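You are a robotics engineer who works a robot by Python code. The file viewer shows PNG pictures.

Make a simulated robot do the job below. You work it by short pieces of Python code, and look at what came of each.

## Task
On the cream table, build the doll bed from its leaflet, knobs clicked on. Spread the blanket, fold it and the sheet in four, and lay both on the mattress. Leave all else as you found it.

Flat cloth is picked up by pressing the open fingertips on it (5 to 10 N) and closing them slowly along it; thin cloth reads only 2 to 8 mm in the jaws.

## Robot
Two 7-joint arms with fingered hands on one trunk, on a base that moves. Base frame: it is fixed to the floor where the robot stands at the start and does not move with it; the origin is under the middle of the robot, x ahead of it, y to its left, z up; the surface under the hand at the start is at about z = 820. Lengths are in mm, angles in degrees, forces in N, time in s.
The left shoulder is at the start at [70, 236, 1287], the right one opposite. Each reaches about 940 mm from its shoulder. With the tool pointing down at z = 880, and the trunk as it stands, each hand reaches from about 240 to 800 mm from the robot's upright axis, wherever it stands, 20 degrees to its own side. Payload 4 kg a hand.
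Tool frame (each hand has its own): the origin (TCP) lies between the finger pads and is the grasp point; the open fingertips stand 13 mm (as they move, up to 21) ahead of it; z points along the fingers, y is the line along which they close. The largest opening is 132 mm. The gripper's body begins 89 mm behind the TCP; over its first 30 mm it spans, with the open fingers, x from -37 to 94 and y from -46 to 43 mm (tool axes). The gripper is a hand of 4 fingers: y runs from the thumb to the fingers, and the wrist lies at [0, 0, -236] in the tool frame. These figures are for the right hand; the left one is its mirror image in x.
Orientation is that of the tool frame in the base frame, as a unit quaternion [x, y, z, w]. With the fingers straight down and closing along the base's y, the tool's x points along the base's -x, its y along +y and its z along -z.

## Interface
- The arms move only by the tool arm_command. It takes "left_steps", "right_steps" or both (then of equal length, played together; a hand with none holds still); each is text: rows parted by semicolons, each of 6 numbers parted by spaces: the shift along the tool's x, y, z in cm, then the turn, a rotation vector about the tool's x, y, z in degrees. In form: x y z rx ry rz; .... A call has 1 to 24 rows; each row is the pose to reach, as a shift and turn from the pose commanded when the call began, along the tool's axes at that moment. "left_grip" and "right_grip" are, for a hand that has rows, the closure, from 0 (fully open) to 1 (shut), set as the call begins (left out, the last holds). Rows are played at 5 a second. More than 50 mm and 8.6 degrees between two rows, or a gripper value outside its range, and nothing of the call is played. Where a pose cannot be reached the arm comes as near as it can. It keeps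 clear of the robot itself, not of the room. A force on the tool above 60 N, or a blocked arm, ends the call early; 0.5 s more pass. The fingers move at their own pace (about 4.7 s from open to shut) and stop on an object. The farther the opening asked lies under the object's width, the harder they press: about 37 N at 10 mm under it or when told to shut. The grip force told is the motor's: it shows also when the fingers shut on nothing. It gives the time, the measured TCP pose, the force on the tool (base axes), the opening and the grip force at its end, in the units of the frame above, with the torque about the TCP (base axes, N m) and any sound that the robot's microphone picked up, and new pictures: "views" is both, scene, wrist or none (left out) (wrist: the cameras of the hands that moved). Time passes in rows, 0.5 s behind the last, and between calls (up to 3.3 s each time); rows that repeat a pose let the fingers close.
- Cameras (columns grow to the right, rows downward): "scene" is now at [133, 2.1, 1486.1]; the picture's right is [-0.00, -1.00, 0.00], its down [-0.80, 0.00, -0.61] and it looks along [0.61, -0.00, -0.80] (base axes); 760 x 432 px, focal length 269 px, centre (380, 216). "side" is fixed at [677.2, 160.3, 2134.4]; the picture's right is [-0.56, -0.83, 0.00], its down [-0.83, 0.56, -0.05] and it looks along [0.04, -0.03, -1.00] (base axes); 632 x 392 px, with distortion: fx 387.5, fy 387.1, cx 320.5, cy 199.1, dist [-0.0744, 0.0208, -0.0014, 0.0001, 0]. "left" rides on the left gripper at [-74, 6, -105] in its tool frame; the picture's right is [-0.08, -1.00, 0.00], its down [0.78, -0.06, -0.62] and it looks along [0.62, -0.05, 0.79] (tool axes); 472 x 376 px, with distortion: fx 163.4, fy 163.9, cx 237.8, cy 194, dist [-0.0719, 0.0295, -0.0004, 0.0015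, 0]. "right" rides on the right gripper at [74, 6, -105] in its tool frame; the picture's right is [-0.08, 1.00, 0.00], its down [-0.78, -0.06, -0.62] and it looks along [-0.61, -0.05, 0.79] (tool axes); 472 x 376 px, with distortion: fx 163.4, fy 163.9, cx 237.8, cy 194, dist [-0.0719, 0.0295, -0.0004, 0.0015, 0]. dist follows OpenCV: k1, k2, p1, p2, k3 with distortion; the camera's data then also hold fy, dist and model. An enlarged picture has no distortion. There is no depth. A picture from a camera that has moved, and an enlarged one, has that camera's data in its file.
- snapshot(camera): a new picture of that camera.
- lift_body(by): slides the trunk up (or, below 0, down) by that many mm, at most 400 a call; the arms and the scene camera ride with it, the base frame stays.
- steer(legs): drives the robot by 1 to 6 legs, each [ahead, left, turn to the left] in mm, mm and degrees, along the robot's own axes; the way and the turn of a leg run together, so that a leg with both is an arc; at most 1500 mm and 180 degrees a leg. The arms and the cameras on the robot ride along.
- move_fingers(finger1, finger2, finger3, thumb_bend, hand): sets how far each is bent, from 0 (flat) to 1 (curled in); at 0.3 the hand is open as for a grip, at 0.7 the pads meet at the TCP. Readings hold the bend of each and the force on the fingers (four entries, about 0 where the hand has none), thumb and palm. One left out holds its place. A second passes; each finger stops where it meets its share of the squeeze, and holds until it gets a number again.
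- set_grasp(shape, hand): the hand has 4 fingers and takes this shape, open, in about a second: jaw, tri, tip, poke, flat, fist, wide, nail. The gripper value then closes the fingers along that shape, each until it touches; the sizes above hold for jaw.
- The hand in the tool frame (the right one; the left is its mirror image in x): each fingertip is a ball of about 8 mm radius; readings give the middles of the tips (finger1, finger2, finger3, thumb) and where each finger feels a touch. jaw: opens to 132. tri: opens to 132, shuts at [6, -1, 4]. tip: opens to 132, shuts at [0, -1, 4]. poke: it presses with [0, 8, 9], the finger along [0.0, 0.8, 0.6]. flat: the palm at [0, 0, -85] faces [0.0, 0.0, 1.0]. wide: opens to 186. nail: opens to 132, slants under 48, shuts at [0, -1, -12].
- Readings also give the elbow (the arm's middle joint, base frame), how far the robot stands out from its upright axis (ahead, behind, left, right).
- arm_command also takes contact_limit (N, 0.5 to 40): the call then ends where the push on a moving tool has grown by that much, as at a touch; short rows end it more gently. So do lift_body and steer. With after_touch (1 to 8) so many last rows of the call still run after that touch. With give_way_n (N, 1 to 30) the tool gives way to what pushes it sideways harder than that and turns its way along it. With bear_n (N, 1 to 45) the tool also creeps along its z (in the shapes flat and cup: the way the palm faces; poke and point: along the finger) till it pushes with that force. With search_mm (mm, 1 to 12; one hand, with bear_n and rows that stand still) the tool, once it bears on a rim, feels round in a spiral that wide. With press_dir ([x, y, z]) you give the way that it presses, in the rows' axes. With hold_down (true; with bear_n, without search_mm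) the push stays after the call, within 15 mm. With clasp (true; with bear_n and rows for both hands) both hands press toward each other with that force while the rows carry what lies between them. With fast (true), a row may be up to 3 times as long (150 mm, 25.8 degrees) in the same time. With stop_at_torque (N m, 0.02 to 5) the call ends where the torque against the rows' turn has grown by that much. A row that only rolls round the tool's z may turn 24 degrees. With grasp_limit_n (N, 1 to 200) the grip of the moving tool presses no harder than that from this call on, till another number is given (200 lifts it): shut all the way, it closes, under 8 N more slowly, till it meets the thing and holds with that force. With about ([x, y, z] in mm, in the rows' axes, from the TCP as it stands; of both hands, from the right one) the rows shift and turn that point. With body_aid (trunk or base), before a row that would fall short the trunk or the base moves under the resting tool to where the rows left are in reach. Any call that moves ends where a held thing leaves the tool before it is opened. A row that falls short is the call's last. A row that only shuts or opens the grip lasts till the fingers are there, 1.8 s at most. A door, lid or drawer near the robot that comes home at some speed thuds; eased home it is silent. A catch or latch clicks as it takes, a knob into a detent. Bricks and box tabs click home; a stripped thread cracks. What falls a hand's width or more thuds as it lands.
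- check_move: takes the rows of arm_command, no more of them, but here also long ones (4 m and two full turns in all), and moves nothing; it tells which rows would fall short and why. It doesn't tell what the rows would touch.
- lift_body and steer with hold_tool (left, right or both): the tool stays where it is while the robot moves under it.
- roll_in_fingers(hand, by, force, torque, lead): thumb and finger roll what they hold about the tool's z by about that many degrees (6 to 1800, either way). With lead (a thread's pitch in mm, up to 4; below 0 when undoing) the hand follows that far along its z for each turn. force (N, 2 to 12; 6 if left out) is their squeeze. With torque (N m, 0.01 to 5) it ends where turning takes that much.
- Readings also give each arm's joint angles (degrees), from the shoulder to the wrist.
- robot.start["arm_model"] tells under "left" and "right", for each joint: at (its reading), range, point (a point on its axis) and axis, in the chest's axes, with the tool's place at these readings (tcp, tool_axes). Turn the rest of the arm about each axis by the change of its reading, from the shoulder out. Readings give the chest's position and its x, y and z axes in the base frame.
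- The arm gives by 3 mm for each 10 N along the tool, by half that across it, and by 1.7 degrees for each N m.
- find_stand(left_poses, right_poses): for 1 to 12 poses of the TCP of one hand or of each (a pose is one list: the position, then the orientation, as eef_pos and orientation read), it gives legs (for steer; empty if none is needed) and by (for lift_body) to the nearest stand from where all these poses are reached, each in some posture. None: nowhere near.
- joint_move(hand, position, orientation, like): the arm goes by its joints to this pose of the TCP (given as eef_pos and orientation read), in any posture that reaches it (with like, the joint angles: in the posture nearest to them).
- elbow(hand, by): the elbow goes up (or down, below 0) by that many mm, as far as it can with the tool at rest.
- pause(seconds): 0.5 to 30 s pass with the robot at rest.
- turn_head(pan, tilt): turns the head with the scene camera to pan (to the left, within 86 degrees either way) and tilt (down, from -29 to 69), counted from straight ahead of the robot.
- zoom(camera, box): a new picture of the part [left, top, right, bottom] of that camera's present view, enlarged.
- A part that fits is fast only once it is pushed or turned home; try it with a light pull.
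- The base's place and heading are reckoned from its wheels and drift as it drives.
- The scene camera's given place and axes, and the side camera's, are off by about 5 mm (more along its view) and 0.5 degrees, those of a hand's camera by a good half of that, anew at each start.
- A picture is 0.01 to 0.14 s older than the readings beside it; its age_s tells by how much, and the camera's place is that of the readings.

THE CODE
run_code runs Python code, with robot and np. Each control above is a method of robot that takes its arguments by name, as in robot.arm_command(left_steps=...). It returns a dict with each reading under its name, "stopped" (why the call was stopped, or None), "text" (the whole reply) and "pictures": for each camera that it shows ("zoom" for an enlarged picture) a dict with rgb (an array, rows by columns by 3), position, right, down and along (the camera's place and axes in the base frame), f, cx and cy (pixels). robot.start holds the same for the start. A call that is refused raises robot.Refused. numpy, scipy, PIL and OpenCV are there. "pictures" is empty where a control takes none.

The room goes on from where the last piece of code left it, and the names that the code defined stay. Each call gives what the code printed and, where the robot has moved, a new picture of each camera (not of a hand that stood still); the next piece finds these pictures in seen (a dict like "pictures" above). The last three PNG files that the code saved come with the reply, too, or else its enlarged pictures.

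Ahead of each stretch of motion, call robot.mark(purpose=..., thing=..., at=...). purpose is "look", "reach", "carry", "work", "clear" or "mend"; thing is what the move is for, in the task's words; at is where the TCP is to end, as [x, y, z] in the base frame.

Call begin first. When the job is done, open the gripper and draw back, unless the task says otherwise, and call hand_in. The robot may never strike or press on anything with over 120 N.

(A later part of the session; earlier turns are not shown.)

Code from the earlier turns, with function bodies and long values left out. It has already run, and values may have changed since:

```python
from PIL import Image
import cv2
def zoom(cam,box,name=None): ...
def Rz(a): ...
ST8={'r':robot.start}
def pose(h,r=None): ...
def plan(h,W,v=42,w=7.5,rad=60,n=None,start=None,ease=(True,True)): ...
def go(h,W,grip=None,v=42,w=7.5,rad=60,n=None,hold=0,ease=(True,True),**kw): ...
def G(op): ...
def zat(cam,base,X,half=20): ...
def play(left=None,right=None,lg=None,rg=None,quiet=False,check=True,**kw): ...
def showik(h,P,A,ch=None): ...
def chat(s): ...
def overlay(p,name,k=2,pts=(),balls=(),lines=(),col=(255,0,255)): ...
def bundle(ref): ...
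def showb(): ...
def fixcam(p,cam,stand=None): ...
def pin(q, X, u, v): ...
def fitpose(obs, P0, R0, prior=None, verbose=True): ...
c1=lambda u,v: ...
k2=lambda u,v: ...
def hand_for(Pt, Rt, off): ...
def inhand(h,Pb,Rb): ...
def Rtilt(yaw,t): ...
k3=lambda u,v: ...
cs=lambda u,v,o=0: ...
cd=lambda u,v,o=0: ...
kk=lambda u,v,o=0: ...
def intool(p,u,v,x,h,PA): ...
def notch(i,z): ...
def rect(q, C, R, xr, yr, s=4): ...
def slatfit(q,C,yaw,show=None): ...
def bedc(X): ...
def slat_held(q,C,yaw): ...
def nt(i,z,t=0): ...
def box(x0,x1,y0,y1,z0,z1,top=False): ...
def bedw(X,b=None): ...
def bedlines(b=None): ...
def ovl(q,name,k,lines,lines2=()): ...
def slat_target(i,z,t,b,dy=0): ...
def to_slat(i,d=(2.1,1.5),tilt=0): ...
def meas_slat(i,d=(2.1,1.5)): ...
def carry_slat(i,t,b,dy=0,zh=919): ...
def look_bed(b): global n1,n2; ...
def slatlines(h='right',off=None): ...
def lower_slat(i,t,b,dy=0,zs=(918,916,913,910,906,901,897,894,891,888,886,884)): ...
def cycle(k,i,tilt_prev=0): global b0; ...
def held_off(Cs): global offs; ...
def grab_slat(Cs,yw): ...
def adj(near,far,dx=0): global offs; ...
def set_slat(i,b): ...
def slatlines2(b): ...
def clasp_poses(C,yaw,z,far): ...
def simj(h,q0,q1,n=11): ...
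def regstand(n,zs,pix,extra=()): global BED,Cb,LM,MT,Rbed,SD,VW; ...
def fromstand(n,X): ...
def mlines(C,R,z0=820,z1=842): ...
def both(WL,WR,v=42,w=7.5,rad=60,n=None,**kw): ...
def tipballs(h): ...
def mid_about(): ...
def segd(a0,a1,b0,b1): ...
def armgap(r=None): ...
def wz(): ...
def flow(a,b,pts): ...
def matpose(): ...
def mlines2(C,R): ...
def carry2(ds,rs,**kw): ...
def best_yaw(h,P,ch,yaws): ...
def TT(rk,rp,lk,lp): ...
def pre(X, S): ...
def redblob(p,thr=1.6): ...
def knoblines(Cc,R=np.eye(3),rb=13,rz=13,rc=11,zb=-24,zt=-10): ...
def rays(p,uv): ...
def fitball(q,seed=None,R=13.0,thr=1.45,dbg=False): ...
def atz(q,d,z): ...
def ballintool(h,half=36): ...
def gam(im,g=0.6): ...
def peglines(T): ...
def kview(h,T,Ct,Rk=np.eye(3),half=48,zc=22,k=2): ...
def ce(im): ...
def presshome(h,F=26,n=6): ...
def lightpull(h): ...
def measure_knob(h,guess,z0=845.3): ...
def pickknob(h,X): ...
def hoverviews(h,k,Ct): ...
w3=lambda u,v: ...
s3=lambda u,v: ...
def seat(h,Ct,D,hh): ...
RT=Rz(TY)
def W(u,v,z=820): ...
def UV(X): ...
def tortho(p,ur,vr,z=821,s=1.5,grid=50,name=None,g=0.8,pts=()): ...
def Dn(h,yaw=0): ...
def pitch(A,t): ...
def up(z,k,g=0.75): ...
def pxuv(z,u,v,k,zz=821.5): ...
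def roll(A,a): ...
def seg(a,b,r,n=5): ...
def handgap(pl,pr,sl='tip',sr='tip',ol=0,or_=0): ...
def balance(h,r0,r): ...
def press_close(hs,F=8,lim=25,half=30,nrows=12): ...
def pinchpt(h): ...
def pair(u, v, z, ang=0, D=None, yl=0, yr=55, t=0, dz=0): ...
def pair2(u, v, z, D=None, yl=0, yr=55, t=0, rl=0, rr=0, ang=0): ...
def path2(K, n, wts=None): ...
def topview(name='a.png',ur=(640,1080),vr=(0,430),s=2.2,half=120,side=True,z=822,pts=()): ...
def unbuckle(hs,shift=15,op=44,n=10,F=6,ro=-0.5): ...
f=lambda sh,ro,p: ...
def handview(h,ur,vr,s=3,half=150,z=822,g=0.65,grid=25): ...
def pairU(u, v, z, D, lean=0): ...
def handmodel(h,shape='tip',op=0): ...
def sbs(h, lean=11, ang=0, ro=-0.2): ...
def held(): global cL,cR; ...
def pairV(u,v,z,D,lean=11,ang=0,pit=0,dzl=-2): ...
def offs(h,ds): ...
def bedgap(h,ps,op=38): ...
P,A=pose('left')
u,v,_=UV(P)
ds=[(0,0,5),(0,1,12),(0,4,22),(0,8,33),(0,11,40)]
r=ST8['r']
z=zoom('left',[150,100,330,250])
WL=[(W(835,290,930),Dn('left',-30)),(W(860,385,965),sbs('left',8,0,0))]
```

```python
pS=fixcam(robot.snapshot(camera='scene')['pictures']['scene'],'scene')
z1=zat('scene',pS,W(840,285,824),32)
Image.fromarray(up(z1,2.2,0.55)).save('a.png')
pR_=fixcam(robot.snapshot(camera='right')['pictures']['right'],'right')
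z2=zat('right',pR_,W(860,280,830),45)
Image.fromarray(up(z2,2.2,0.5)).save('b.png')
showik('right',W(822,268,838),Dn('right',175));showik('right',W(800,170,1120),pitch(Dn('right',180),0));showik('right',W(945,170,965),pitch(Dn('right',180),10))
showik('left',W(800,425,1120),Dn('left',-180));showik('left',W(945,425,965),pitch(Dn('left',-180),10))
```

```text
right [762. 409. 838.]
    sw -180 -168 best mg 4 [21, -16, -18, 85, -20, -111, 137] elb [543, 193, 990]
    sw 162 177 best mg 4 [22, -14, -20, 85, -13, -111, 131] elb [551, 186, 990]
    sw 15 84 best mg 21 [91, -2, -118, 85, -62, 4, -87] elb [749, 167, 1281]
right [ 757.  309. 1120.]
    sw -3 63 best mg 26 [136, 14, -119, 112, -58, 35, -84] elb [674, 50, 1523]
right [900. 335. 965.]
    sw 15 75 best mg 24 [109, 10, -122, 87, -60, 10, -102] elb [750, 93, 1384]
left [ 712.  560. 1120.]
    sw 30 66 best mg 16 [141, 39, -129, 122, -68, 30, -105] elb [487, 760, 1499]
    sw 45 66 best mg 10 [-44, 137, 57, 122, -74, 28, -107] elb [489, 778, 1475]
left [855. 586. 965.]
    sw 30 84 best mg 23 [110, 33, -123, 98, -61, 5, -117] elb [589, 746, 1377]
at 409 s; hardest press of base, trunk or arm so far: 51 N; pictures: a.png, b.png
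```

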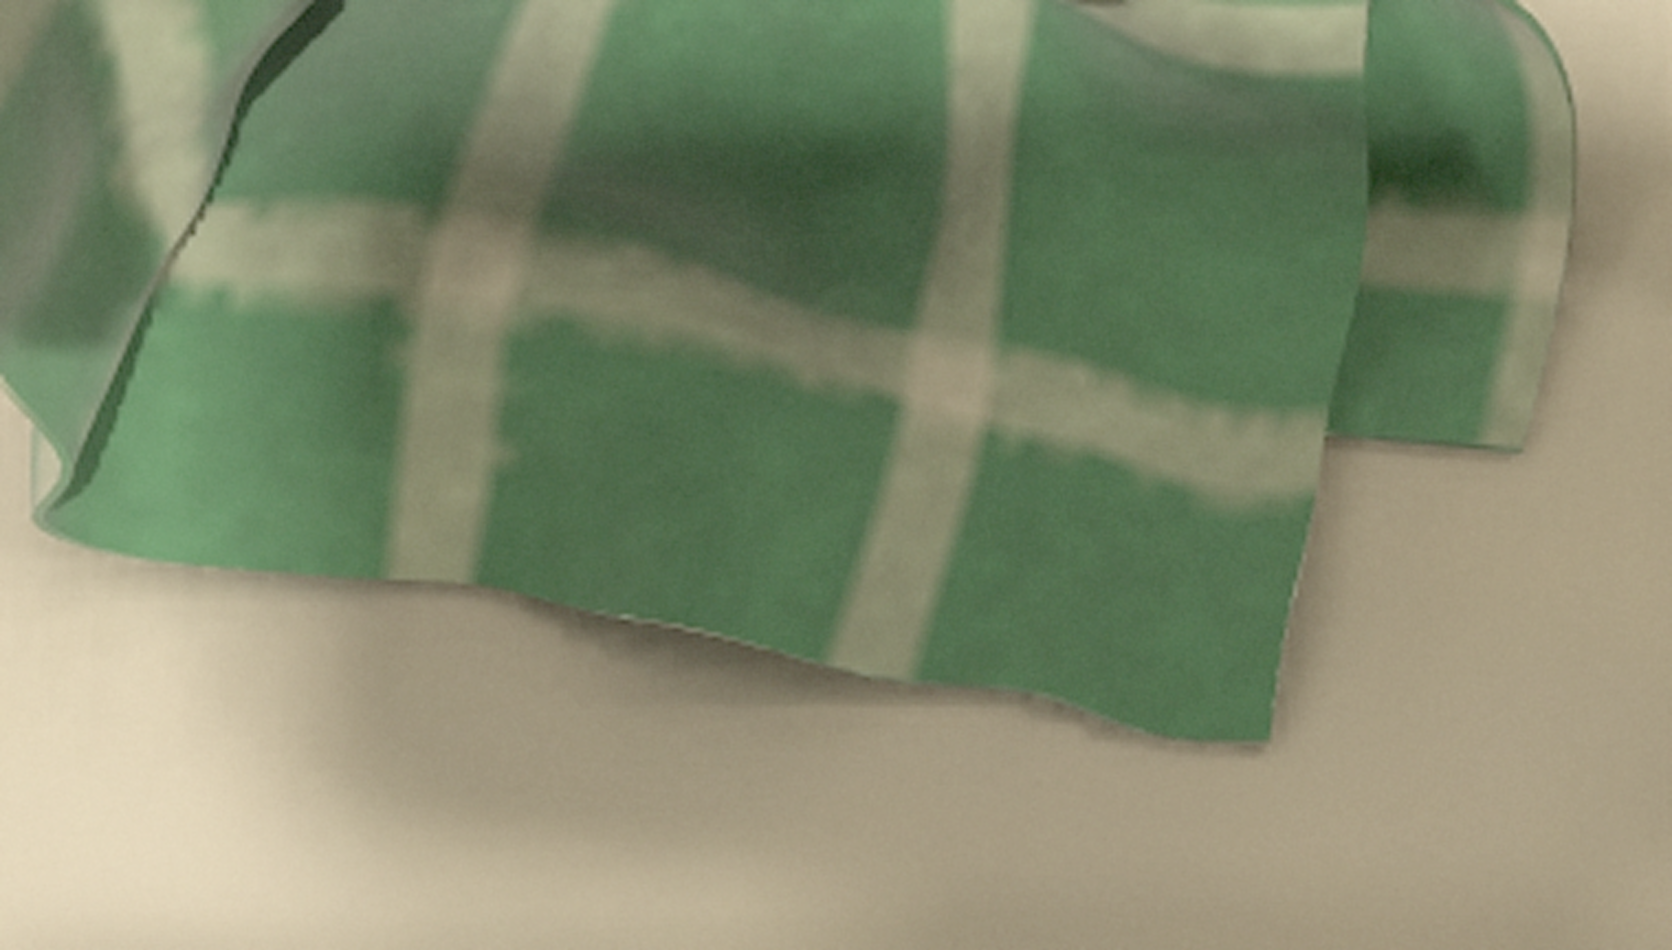

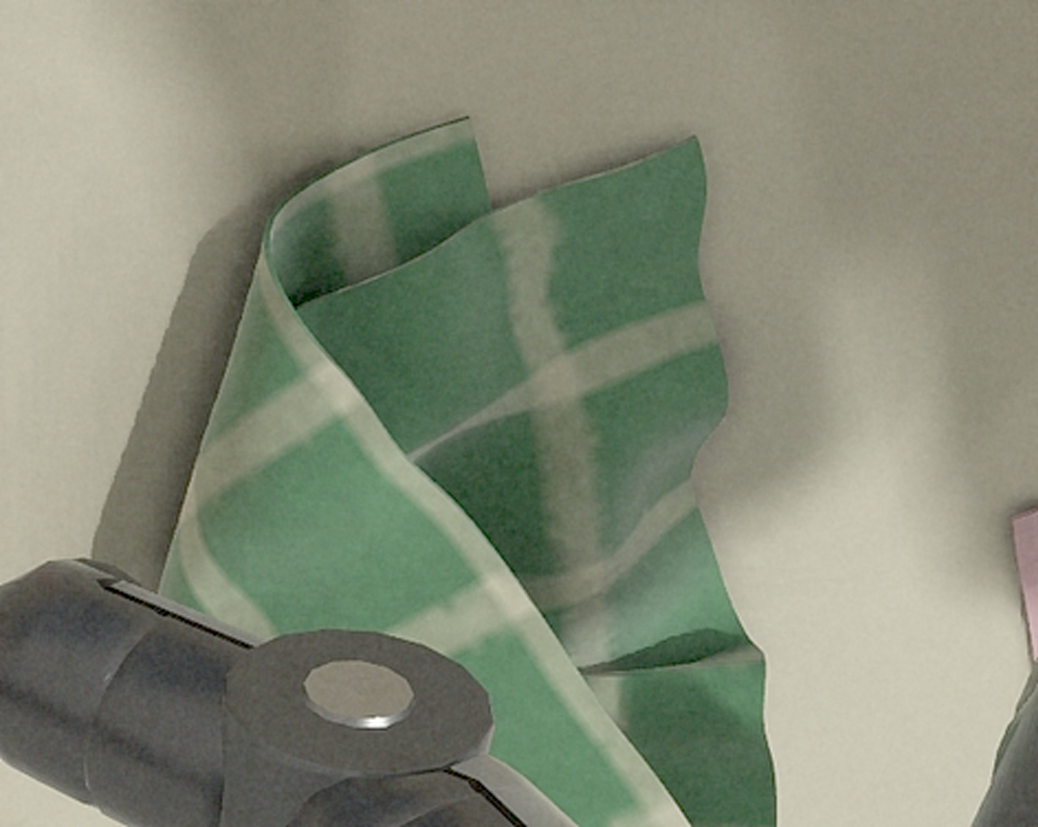

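```python
WR=[(W(860,170,1000),Dn('right',115)),(W(828,255,925),Dn('right',160)),(W(826,265,872),Dn('right',169))]
b=plan('right',WR);pl0=pose('left')
g=[handgap(pl0,y,ol=0,or_=36) for y in b];print(len(b),g,handgap(pl0,(W(826,265,838),Dn('right',169)),or_=36),bedgap('right',b))
if min(g)>=18 and min(bedgap('right',b))>30:
    robot.mark(purpose='mend',thing='blanket',at=np.round(W(826,265,838)).tolist())
    play(right=b,rg=G(35),views='wrist');print(armgap())
    Image.fromarray(handview('right',(780,920),(190,340),s=5)).save('a.png')
    z=zoom('right',[130,60,350,240]);Image.fromarray(up(z,2,0.6)).save('b.png')
```

```text
17 [189, 190, 190, 172, 153, 136, 121, 108, 97, 89, 77, 65, 55, 47, 36, 27, 26] 28 [55, 53, 53, 56, 63, 72, 83, 96, 100, 106, 114, 119, 125, 131, 145, 154, 158]
right P [766.5 404.9 871.6] yaw 179.4 z-axis [-0.0, -0.004, -1.0] F [0.5, -0.2, -0.3] T [0.04, 0.1, 0.0] gap 33.8 grip 0.1 q [104, -4, -129, 93, -50, 12, -73] elb [739.8, 173.9, 1357.1]
t 413.2 stopped: None | right joints allow a turn about the tool's z of: [260.0, -110.0] | hardest press of base, trunk or arm so far: 51 N
141
at 413 s; hardest press of base, trunk or arm so far: 51 N; pictures: scene, right, side, a.png, b.png
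```

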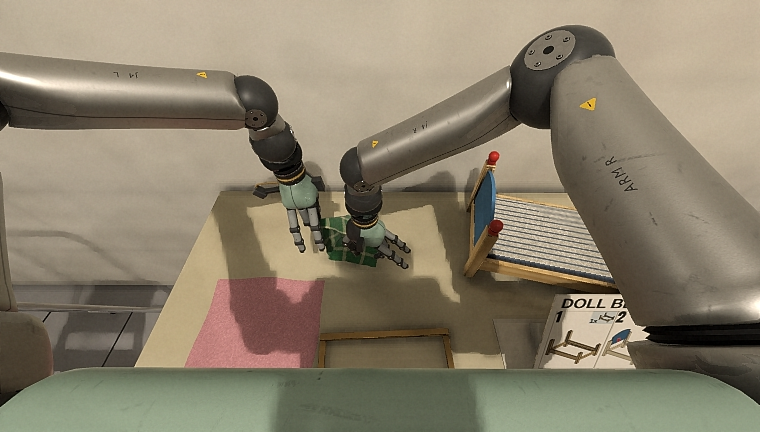

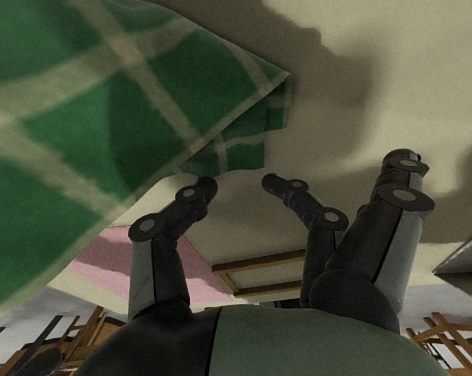

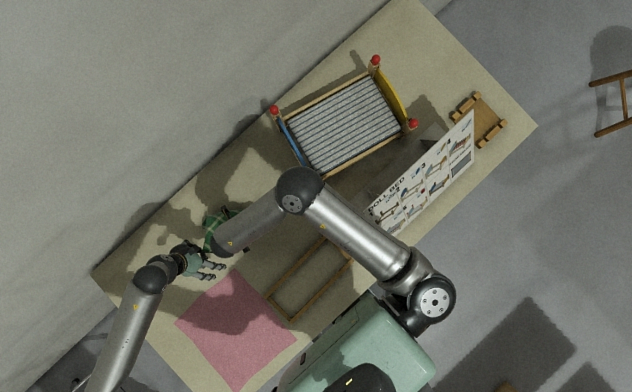

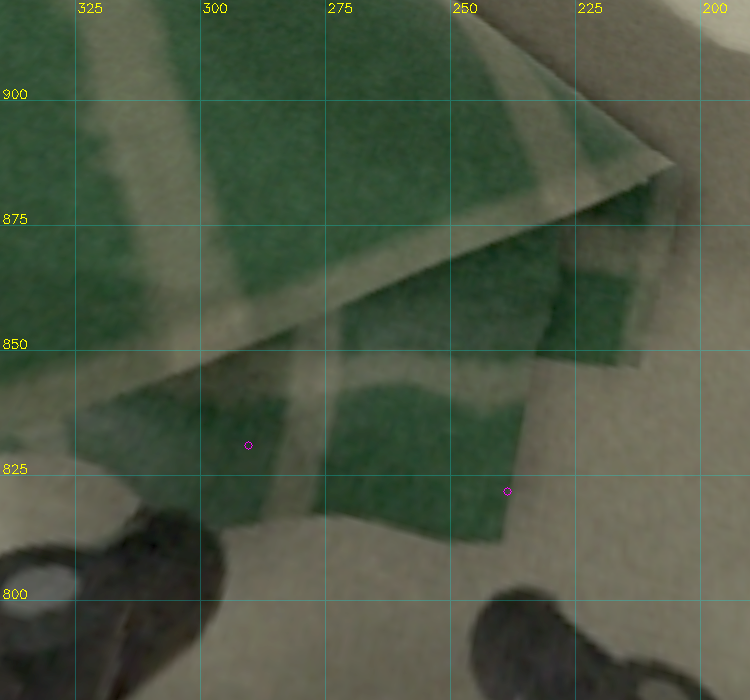

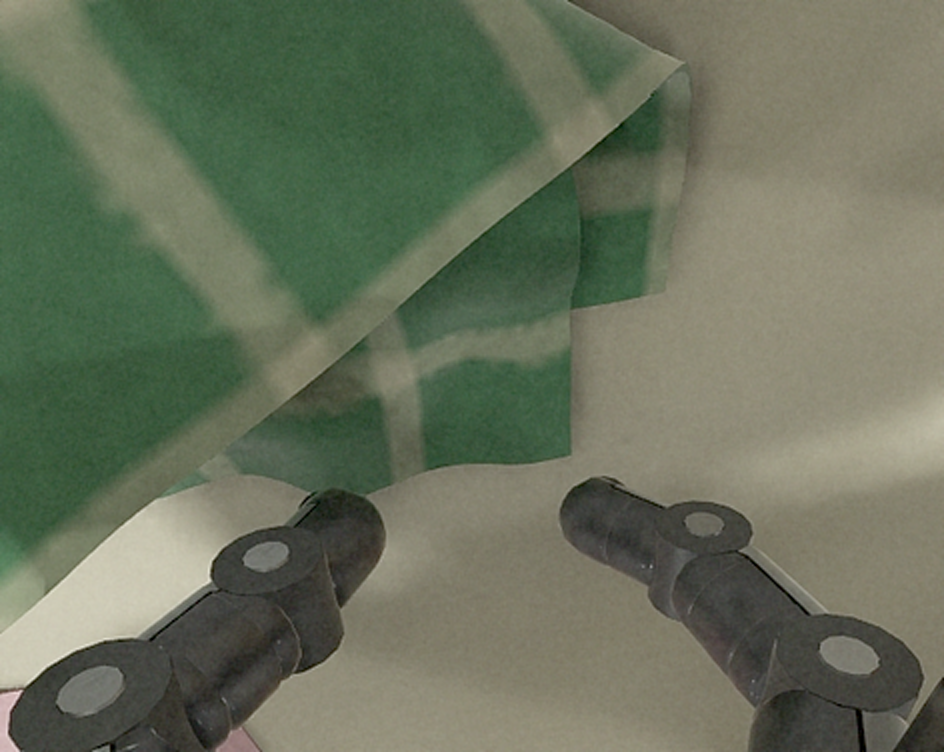

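```python
P,A=pose('right');u,v,_=UV(P)
go('right',[(W(u+1.5,v+5.5,840),A)],n=4)
r=press_close(['right'],F=7,half=26,nrows=11)
z=zoom('right',[170,110,310,230]);Image.fromarray(up(z,2,0.55)).save('b.png')
```

```text
right P [765.5 411.1 840.8] yaw 179.4 z-axis [-0.0, -0.004, -1.0] F [0.8, -0.1, -0.1] T [0.04, 0.15, 0.0] gap 33.8 grip 0.1 q [99, -4, -128, 89, -52, 10, -76] elb [742.9, 179.0, 1323.0]
t 414.5 stopped: None | right joints allow a turn about the tool's z of: [260.0, -110.0] | hardest press of base, trunk or arm so far: 51 N
right P [766.1 411.5 837. ] yaw 179.4 z-axis [0.002, -0.002, -1.0] F [0.0, 0.0, 7.5] T [0.14, 0.13, 0.02] gap 35.9 grip 0.1 q [98, -4, -128, 88, -52, 9, -76] elb [742.8, 179.9, 1319.8]
t 416.0 stopped: None | left_mean force: [0.09, -0.07, 0.14] | right_mean force: [0.43, -0.3, 4.57] | right joints allow a turn about the tool's z of: [260.0, -110.0] | hardest press of base, trunk or arm so far: 51 N
right load at x 4 y -13, 7.6 N; roll 0.45
right P [766.6 411.7 836.9] yaw 179.5 z-axis [0.002, 0.01, -1.0] F [0.6, 0.2, 6.6] T [0.12, 0.1, 0.02] gap 0.0 grip 24.8 q [98, -4, -128, 89, -51, 9, -76] elb [744.0, 177.0, 1319.1]
t 419.1 stopped: None | left_mean force: [0.07, -0.08, 0.13] | right_mean force: [0.58, -0.05, 6.78] | right joints allow a turn about the tool's z of: [260.0, -110.0] | hardest press of base, trunk or arm so far: 51 N
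[0.1, 0.1, 0.1, 0.1, 0.0, 0.1] [[23.0, 94.2, -5.7], [0.0, 7.7, 4.7], [-22.9, 95.2, -6.1], [-0.6, -9.8, 2.9]]
at 419 s; hardest press of base, trunk or arm so far: 51 N; pictures: scene, right, side, b.png
```

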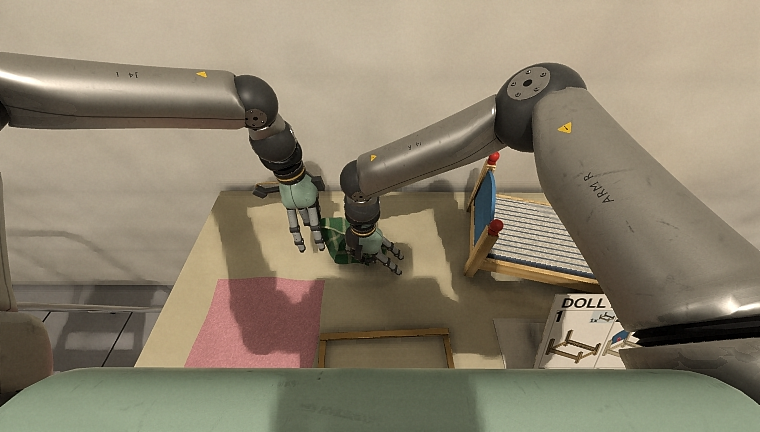

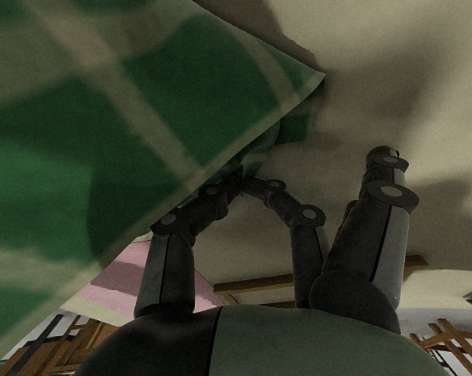

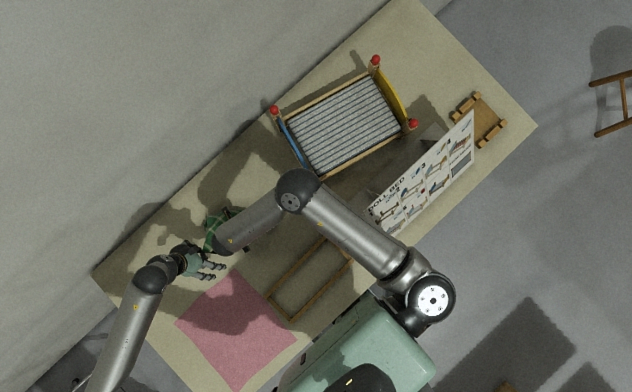

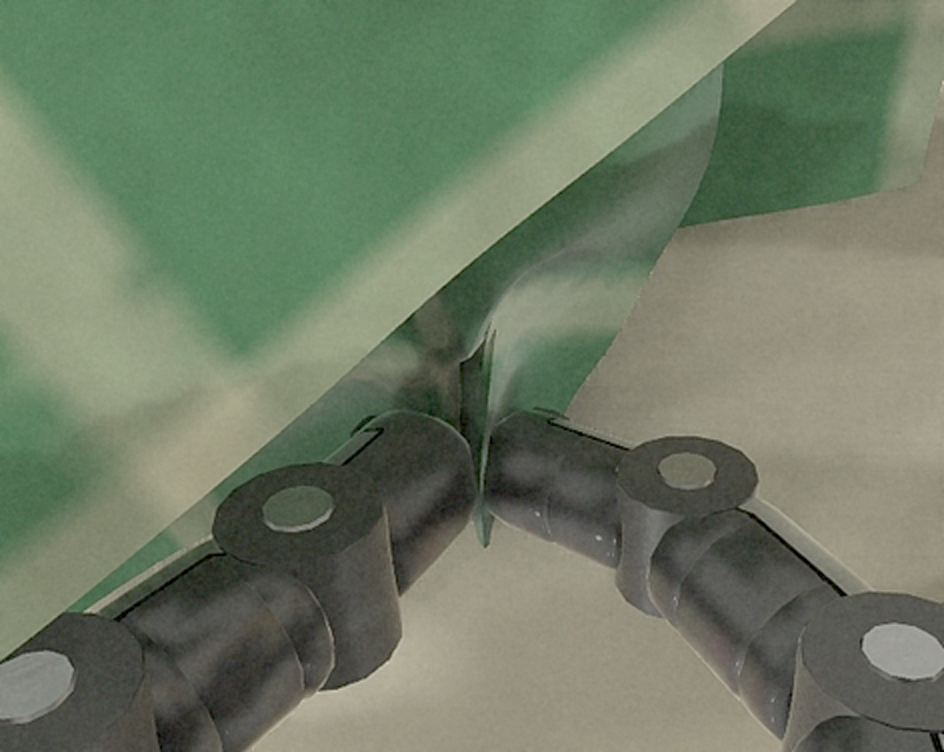

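```python
cL=pinchpt('left');cR=pinchpt('right');print(held())
def pairH(u,v,z,D,pit=0,ang=0,dzl=-2,yl=-180,yr=180):
    # side by side on a hem along v, closing along v, thumbs inward, cameras on the far side
    e=Rz(ang)@[0,1,0];out=[]
    for h,sg,c,dz,y in (('left',1,cL,dzl,yl),('right',-1,cR,0,yr)):
        A=pitch(Dn(h,y+ang),pit);out.append((RT@(np.array([u,v,z+dz])+sg*e*D/2)-A@c,A))
    return out
def at(h,X,A): return (W(*X)-A@(cL if h=='left' else cR),A)
K=[[at('left',(855,390,972),sbs('left',7,-8,0)),at('right',(822,268,862),Dn('right',170))],
   [at('left',(830,410,1015),Dn('left',-130)),at('right',(805,235,960),Dn('right',174))],
   [at('left',(800,422,1075),Dn('left',-165)),at('right',(793,195,1060),Dn('right',178))],
   pairH(790,305,1112,238)]
pl,pr=path2(K,20)
print([handgap(a,b) for a,b in zip(pl,pr)]);print([round(np.linalg.norm(a[0]-b[0])) for a,b in zip(pl,pr)]);print(min(bedgap('right',pr)))
robot.mark(purpose='mend',thing='blanket',at=np.round(pr[-1][0]).tolist())
play(pl,pr,views='wrist');print(held(),armgap())
pS=fixcam(robot.snapshot(camera='scene')['pictures']['scene'],'scene')
z1=zat('scene',pS,W(790,305,990),120);Image.fromarray(up(z1,1.6,0.7)).save('a.png')
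```

```text
(array([862.9, 385.7, 961.2]), array([827.3, 270.6, 833.1]))
[25, 23, 25, 31, 38, 48, 57, 67, 78, 91, 92, 93, 95, 98, 100, 101, 103, 106, 107, 108]
[173, 169, 167, 167, 170, 174, 180, 185, 191, 197, 204, 211, 218, 224, 229, 233, 236, 239, 241, 242]
85
left P [ 701.6  558.9 1113.2] yaw 10.2 z-axis [0.0, -0.002, -1.0] F [-0.1, -0.3, 0.0] T [-0.02, 0.0, 0.02] gap 0.7 grip 25.8 q [136, 40, -121, 124, -72, 28, -101] elb [501.1, 766.7, 1482.0]
right P [ 745.1  322.7 1114.1] yaw -170.0 z-axis [-0.001, -0.008, -1.0] F [0.6, 0.0, -0.4] T [0.06, 0.13, -0.01] gap 0.0 grip 24.7 q [131, 17, -113, 114, -65, 32, -84] elb [689.1, 42.9, 1505.0]
t 423.9 stopped: None | left joints allow a turn about the tool's z of: [70.0, -270.0] | right joints allow a turn about the tool's z of: [260.0, -90.0] | hardest press of base, trunk or arm so far: 51 N
(array([ 789.6,  423.4, 1109.7]), array([ 790.2,  186.7, 1110.3])) 236
at 425 s; hardest press of base, trunk or arm so far: 51 N; pictures: scene, right, left, side, a.png
```

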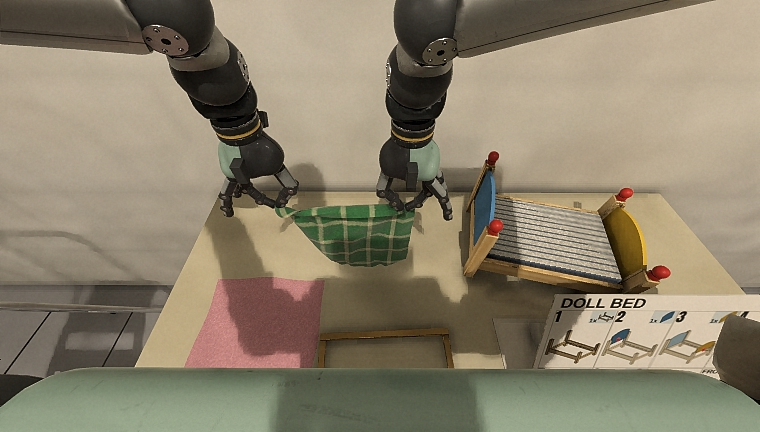

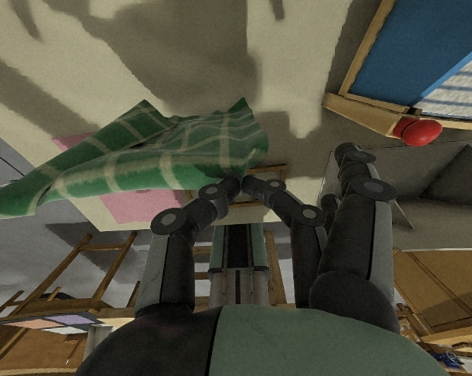

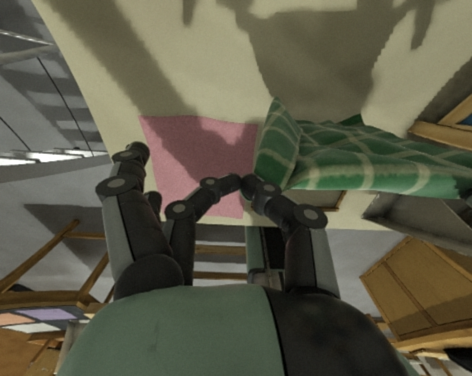

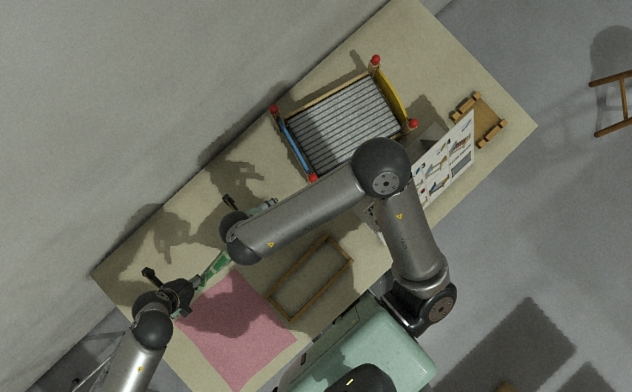

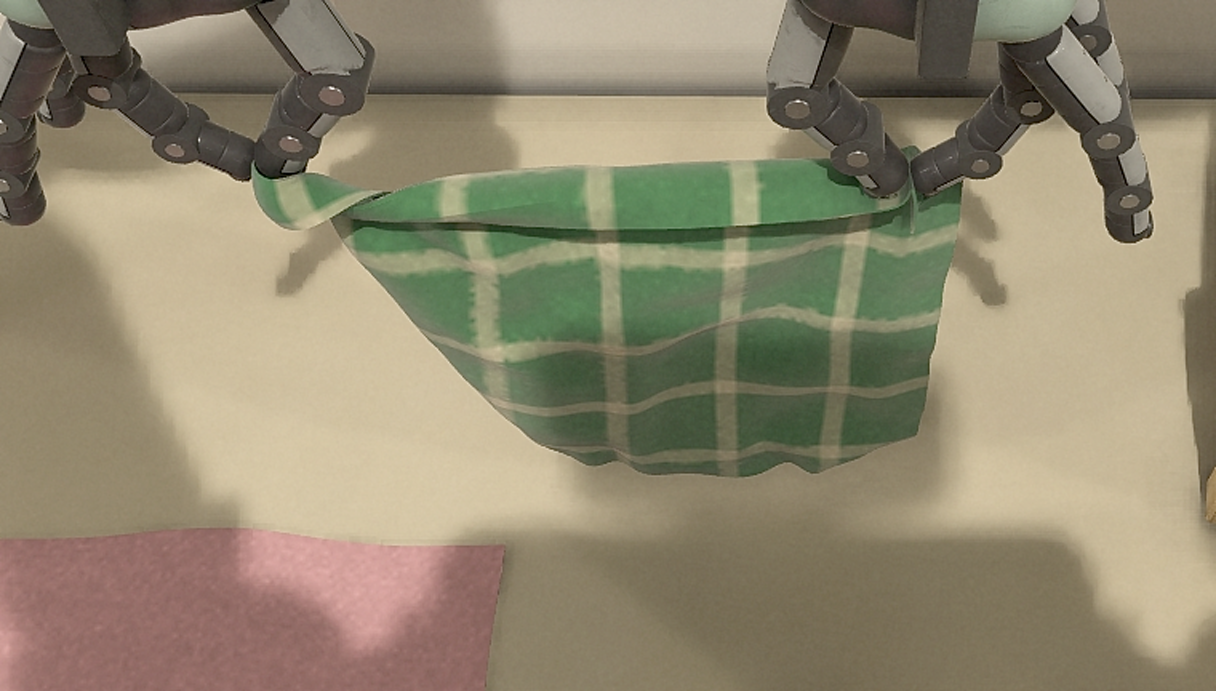

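```python
z1=zat('scene',pS,W(790,390,1085),42);Image.fromarray(up(z1,2,0.6)).save('a.png')
a=zoom('left',[210,80,390,230]);b=zoom('right',[0,70,290,230])
Image.fromarray(np.hstack([cv2.resize(gam(a['rgb'],0.55),(944,752)),cv2.resize(gam(b['rgb'],0.55),(944,752))])).save('b.png')
pD=fixcam(robot.snapshot(camera='side')['pictures']['side'],'side',0)
z2=zat('side',pD,W(800,340,1050),55);Image.fromarray(up(z2,2,0.6)).save('c.png')
```

```text
at 425 s; hardest press of base, trunk or arm so far: 51 N; pictures: a.png, b.png, c.png
```

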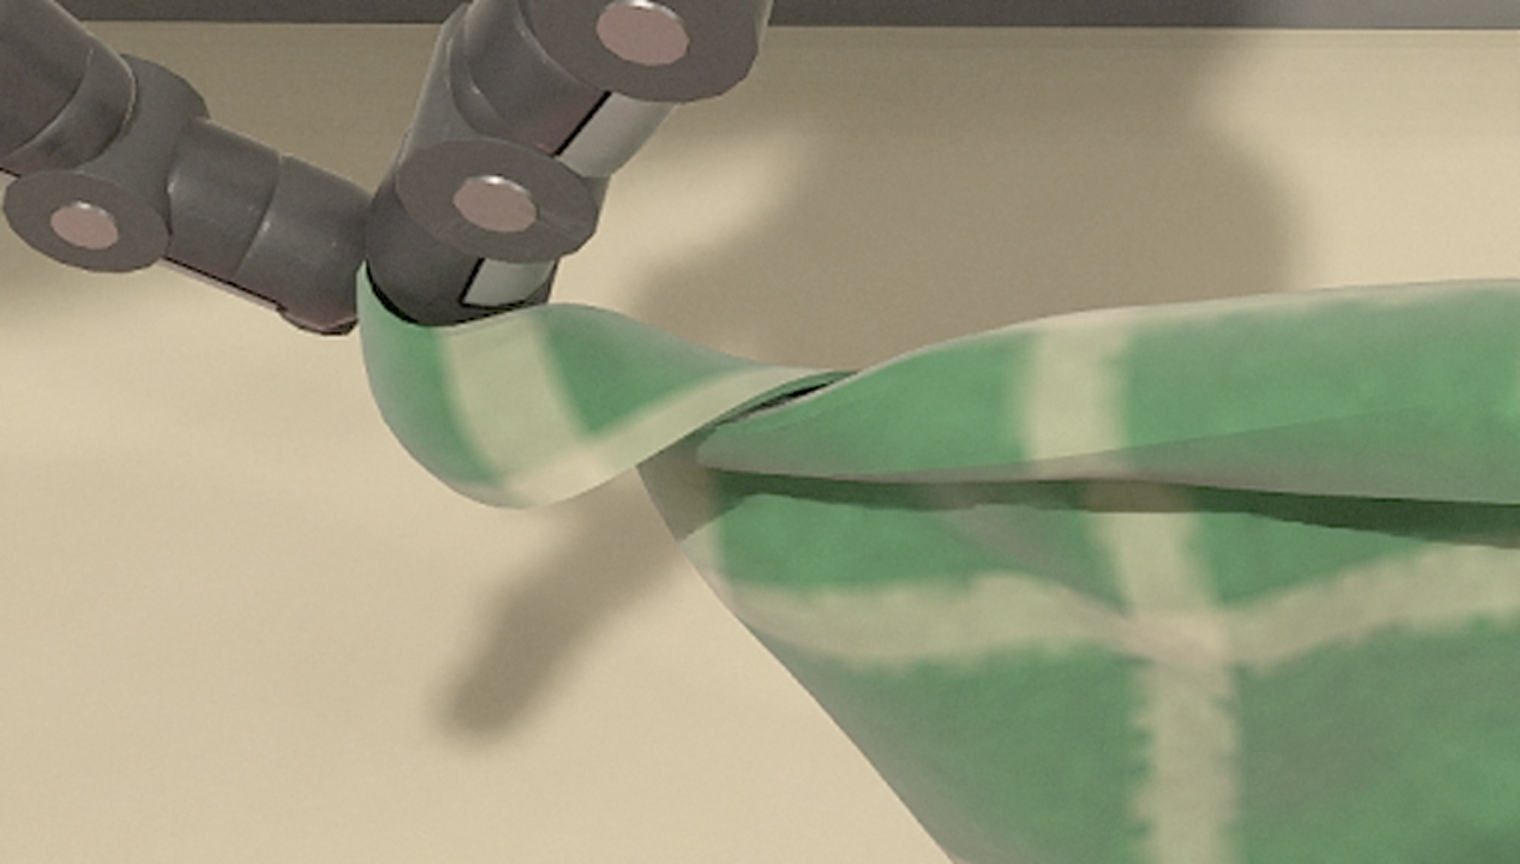

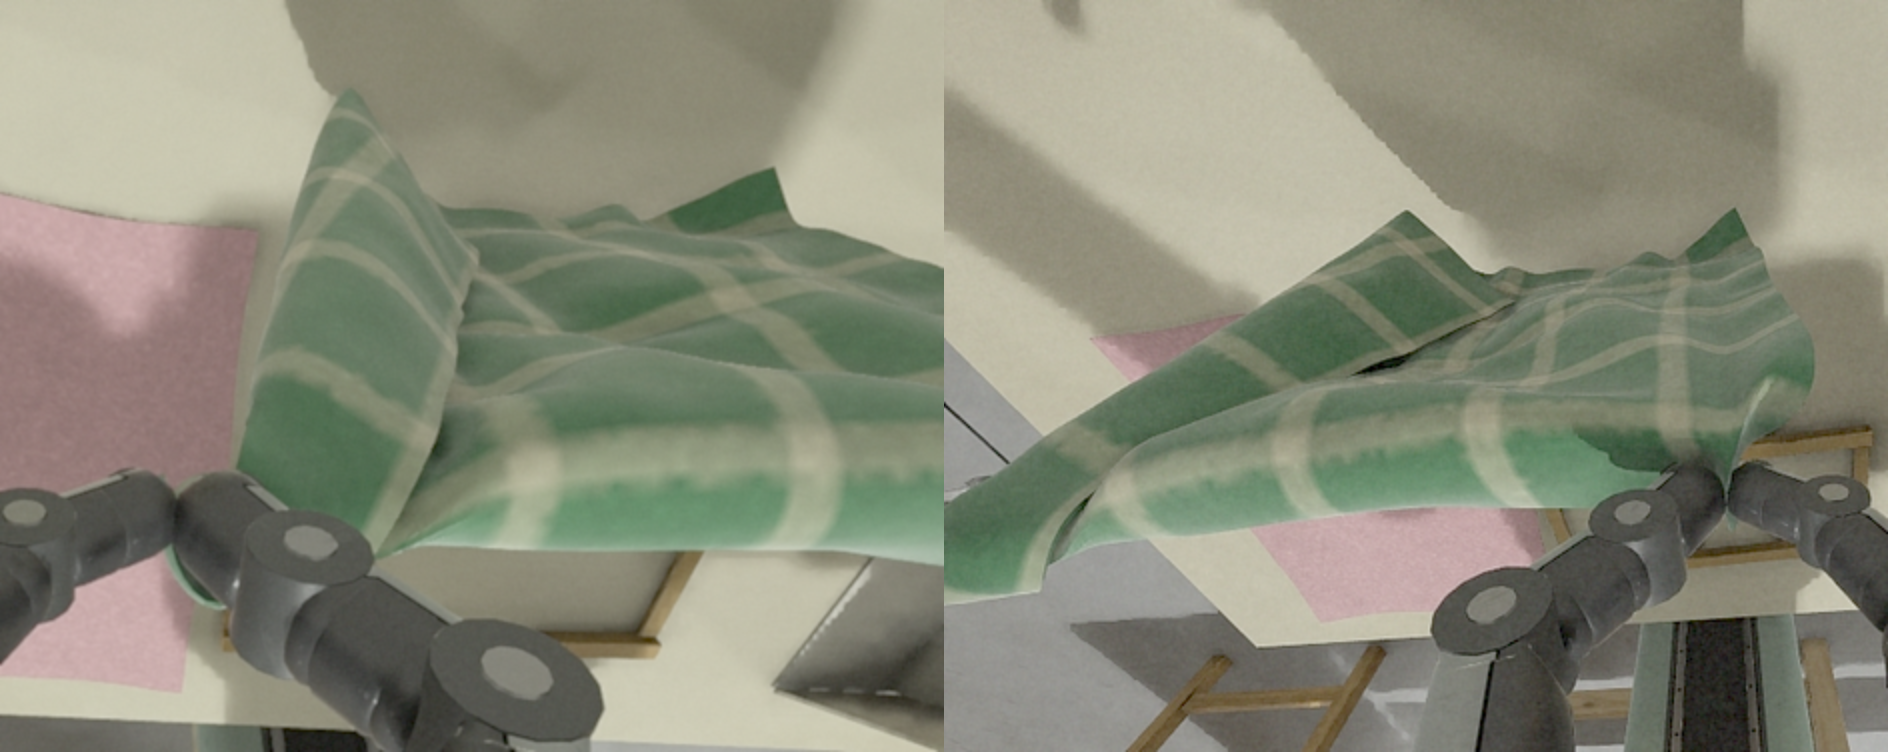

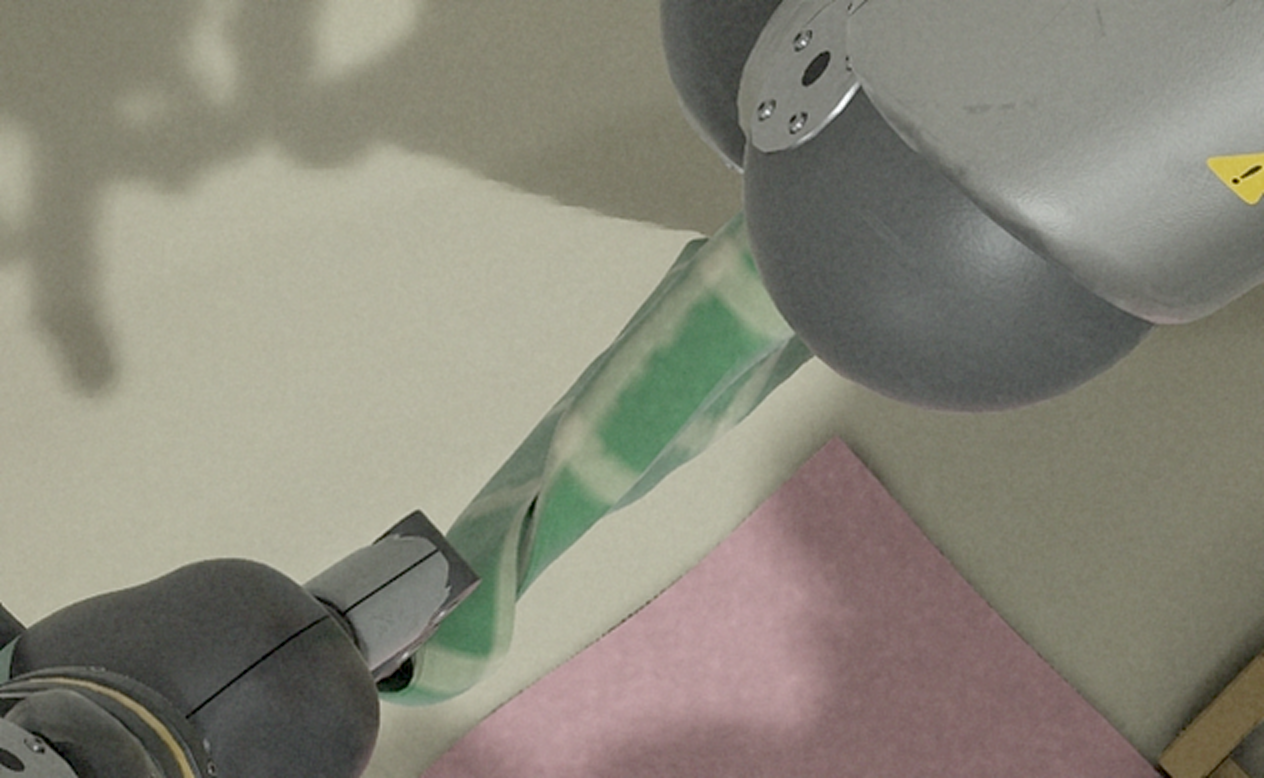

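```python
n=15;w=np.ones(n);w[0]=.5;w[-1]=.4;w[-2]=.8;s=np.cumsum(w)/w.sum()
pl=[at('left',(790,423-25*min(1,2.5*t),1110+28*min(1,2.5*t)),Dn('left',-180+200*t)) for t in s]
print([handgap(a,pose('right')) for a in pl])
robot.mark(purpose='mend',thing='blanket',at=np.round(pl[-1][0]).tolist())
try:
    play(left=pl,views='wrist')
except robot.Refused as e: print('refused',e)
pS=fixcam(robot.snapshot(camera='scene')['pictures']['scene'],'scene')
z1=zat('scene',pS,W(790,305,990),120);Image.fromarray(up(z1,1.6,0.7)).save('a.png')
```

```text
[104, 104, 108, 115, 104, 93, 91, 94, 84, 60, 39, 30, 35, 30, 33]
Traceback (most recent call last):
  File "code191", line 6, in <module>
    play(left=pl,views='wrist')
    ~~~~^^^^^^^^^^^^^^^^^^^^^^^
  File "code22", line 8, in play
    if 'short' in t and 'would fall short' in t: raise Short(t)
                                                 ^^^^^^^^^^^^^^
Short: left hand would fall short: row 13, 14, 15 (row 13: joint 3, 7 at its end (1 is at the shoulder); short by 1.0 mm and 96.0 degrees; another posture of the arm reaches the last pose; with body_aid the robot looks for a place from which the rows are in reach)
left fingertips at the last pose, as now bent (base frame): [[727.0, 450.0, 1138.0], [710.0, 525.0, 1136.0], [767.0, 473.0, 1137.0], [703.0, 538.0, 1138.0]]
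at 425 s; hardest press of base, trunk or arm so far: 51 N; pictures: scene, side
```

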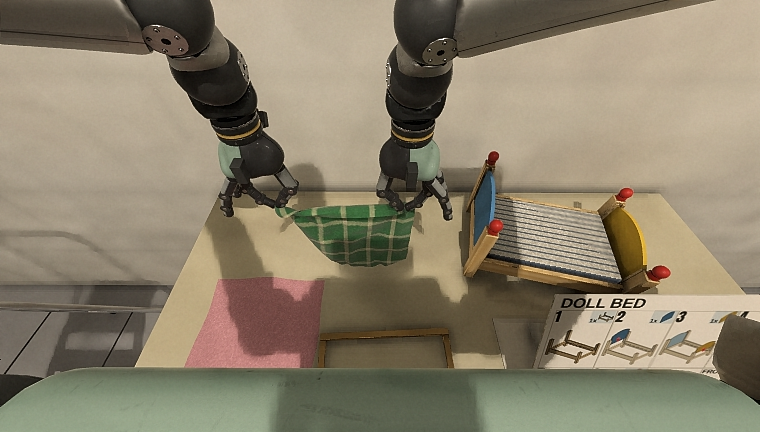

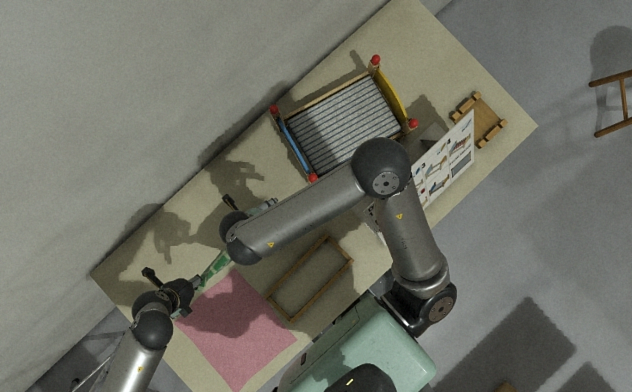

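```python
n=14;w=np.ones(n);w[0]=.5;w[-1]=.4;w[-2]=.8;s=np.cumsum(w)/w.sum()
pl=[at('left',(790,423-22*min(1,2.5*t),1110+28*min(1,2.5*t)),Dn('left',-180+177*t)) for t in s]
try:
    play(left=pl,views='wrist')
except robot.Refused as e: print('refused',e)
pS=fixcam(robot.snapshot(camera='scene')['pictures']['scene'],'scene')
z1=zat('scene',pS,W(790,305,990),120);Image.fromarray(up(z1,1.6,0.7)).save('a.png')
```

```text
refused row 2 steps farther than a row can; nothing moved
at 425 s; hardest press of base, trunk or arm so far: 51 N; pictures: scene, side, a.png
```

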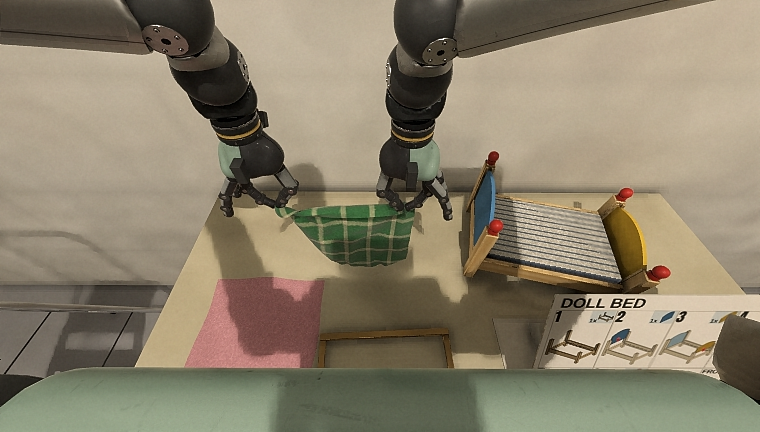

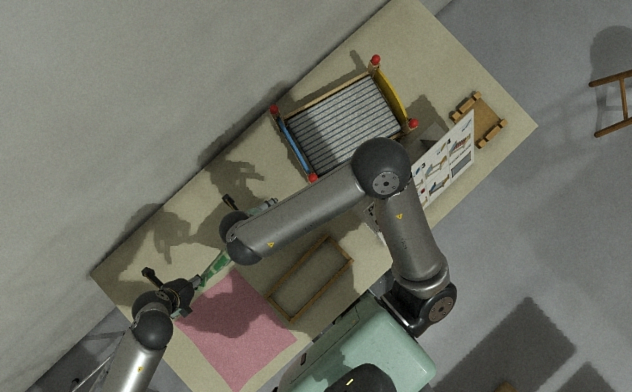

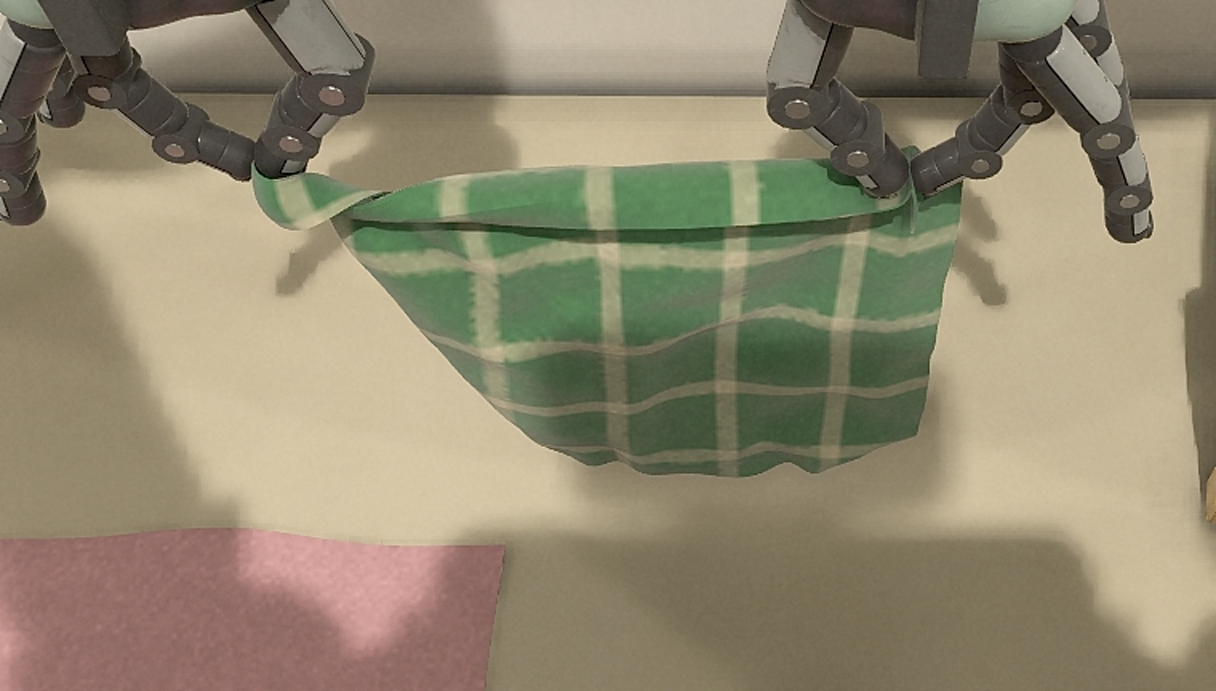

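```python
n=23;w=np.ones(n);w[0]=.6;w[-1]=.5;s=np.cumsum(w)/w.sum()
pl=[at('left',(790,423-22*min(1,2.5*t),1110+28*min(1,2.5*t)),Dn('left',-180+177*t)) for t in s]
play(left=pl,views='wrist')
pS=fixcam(robot.snapshot(camera='scene')['pictures']['scene'],'scene')
z1=zat('scene',pS,W(790,305,990),120);Image.fromarray(up(z1,1.6,0.7)).save('a.png')
```

```text
left P [ 707.3  532.2 1141.4] yaw -173.1 z-axis [0.008, -0.002, -1.0] F [0.5, 0.5, 2.1] T [-0.13, -0.18, 0.0] gap 0.0 grip 25.3 q [139, 35, -119, 122, -71, 33, 78] elb [503.1, 744.1, 1504.0]
t 430.5 stopped: None | left joints allow a turn about the tool's z of: [250.0, -90.0] | hardest press of base, trunk or arm so far: 51 N
at 432 s; hardest press of base, trunk or arm so far: 51 N; pictures: scene, left, side, a.png
```

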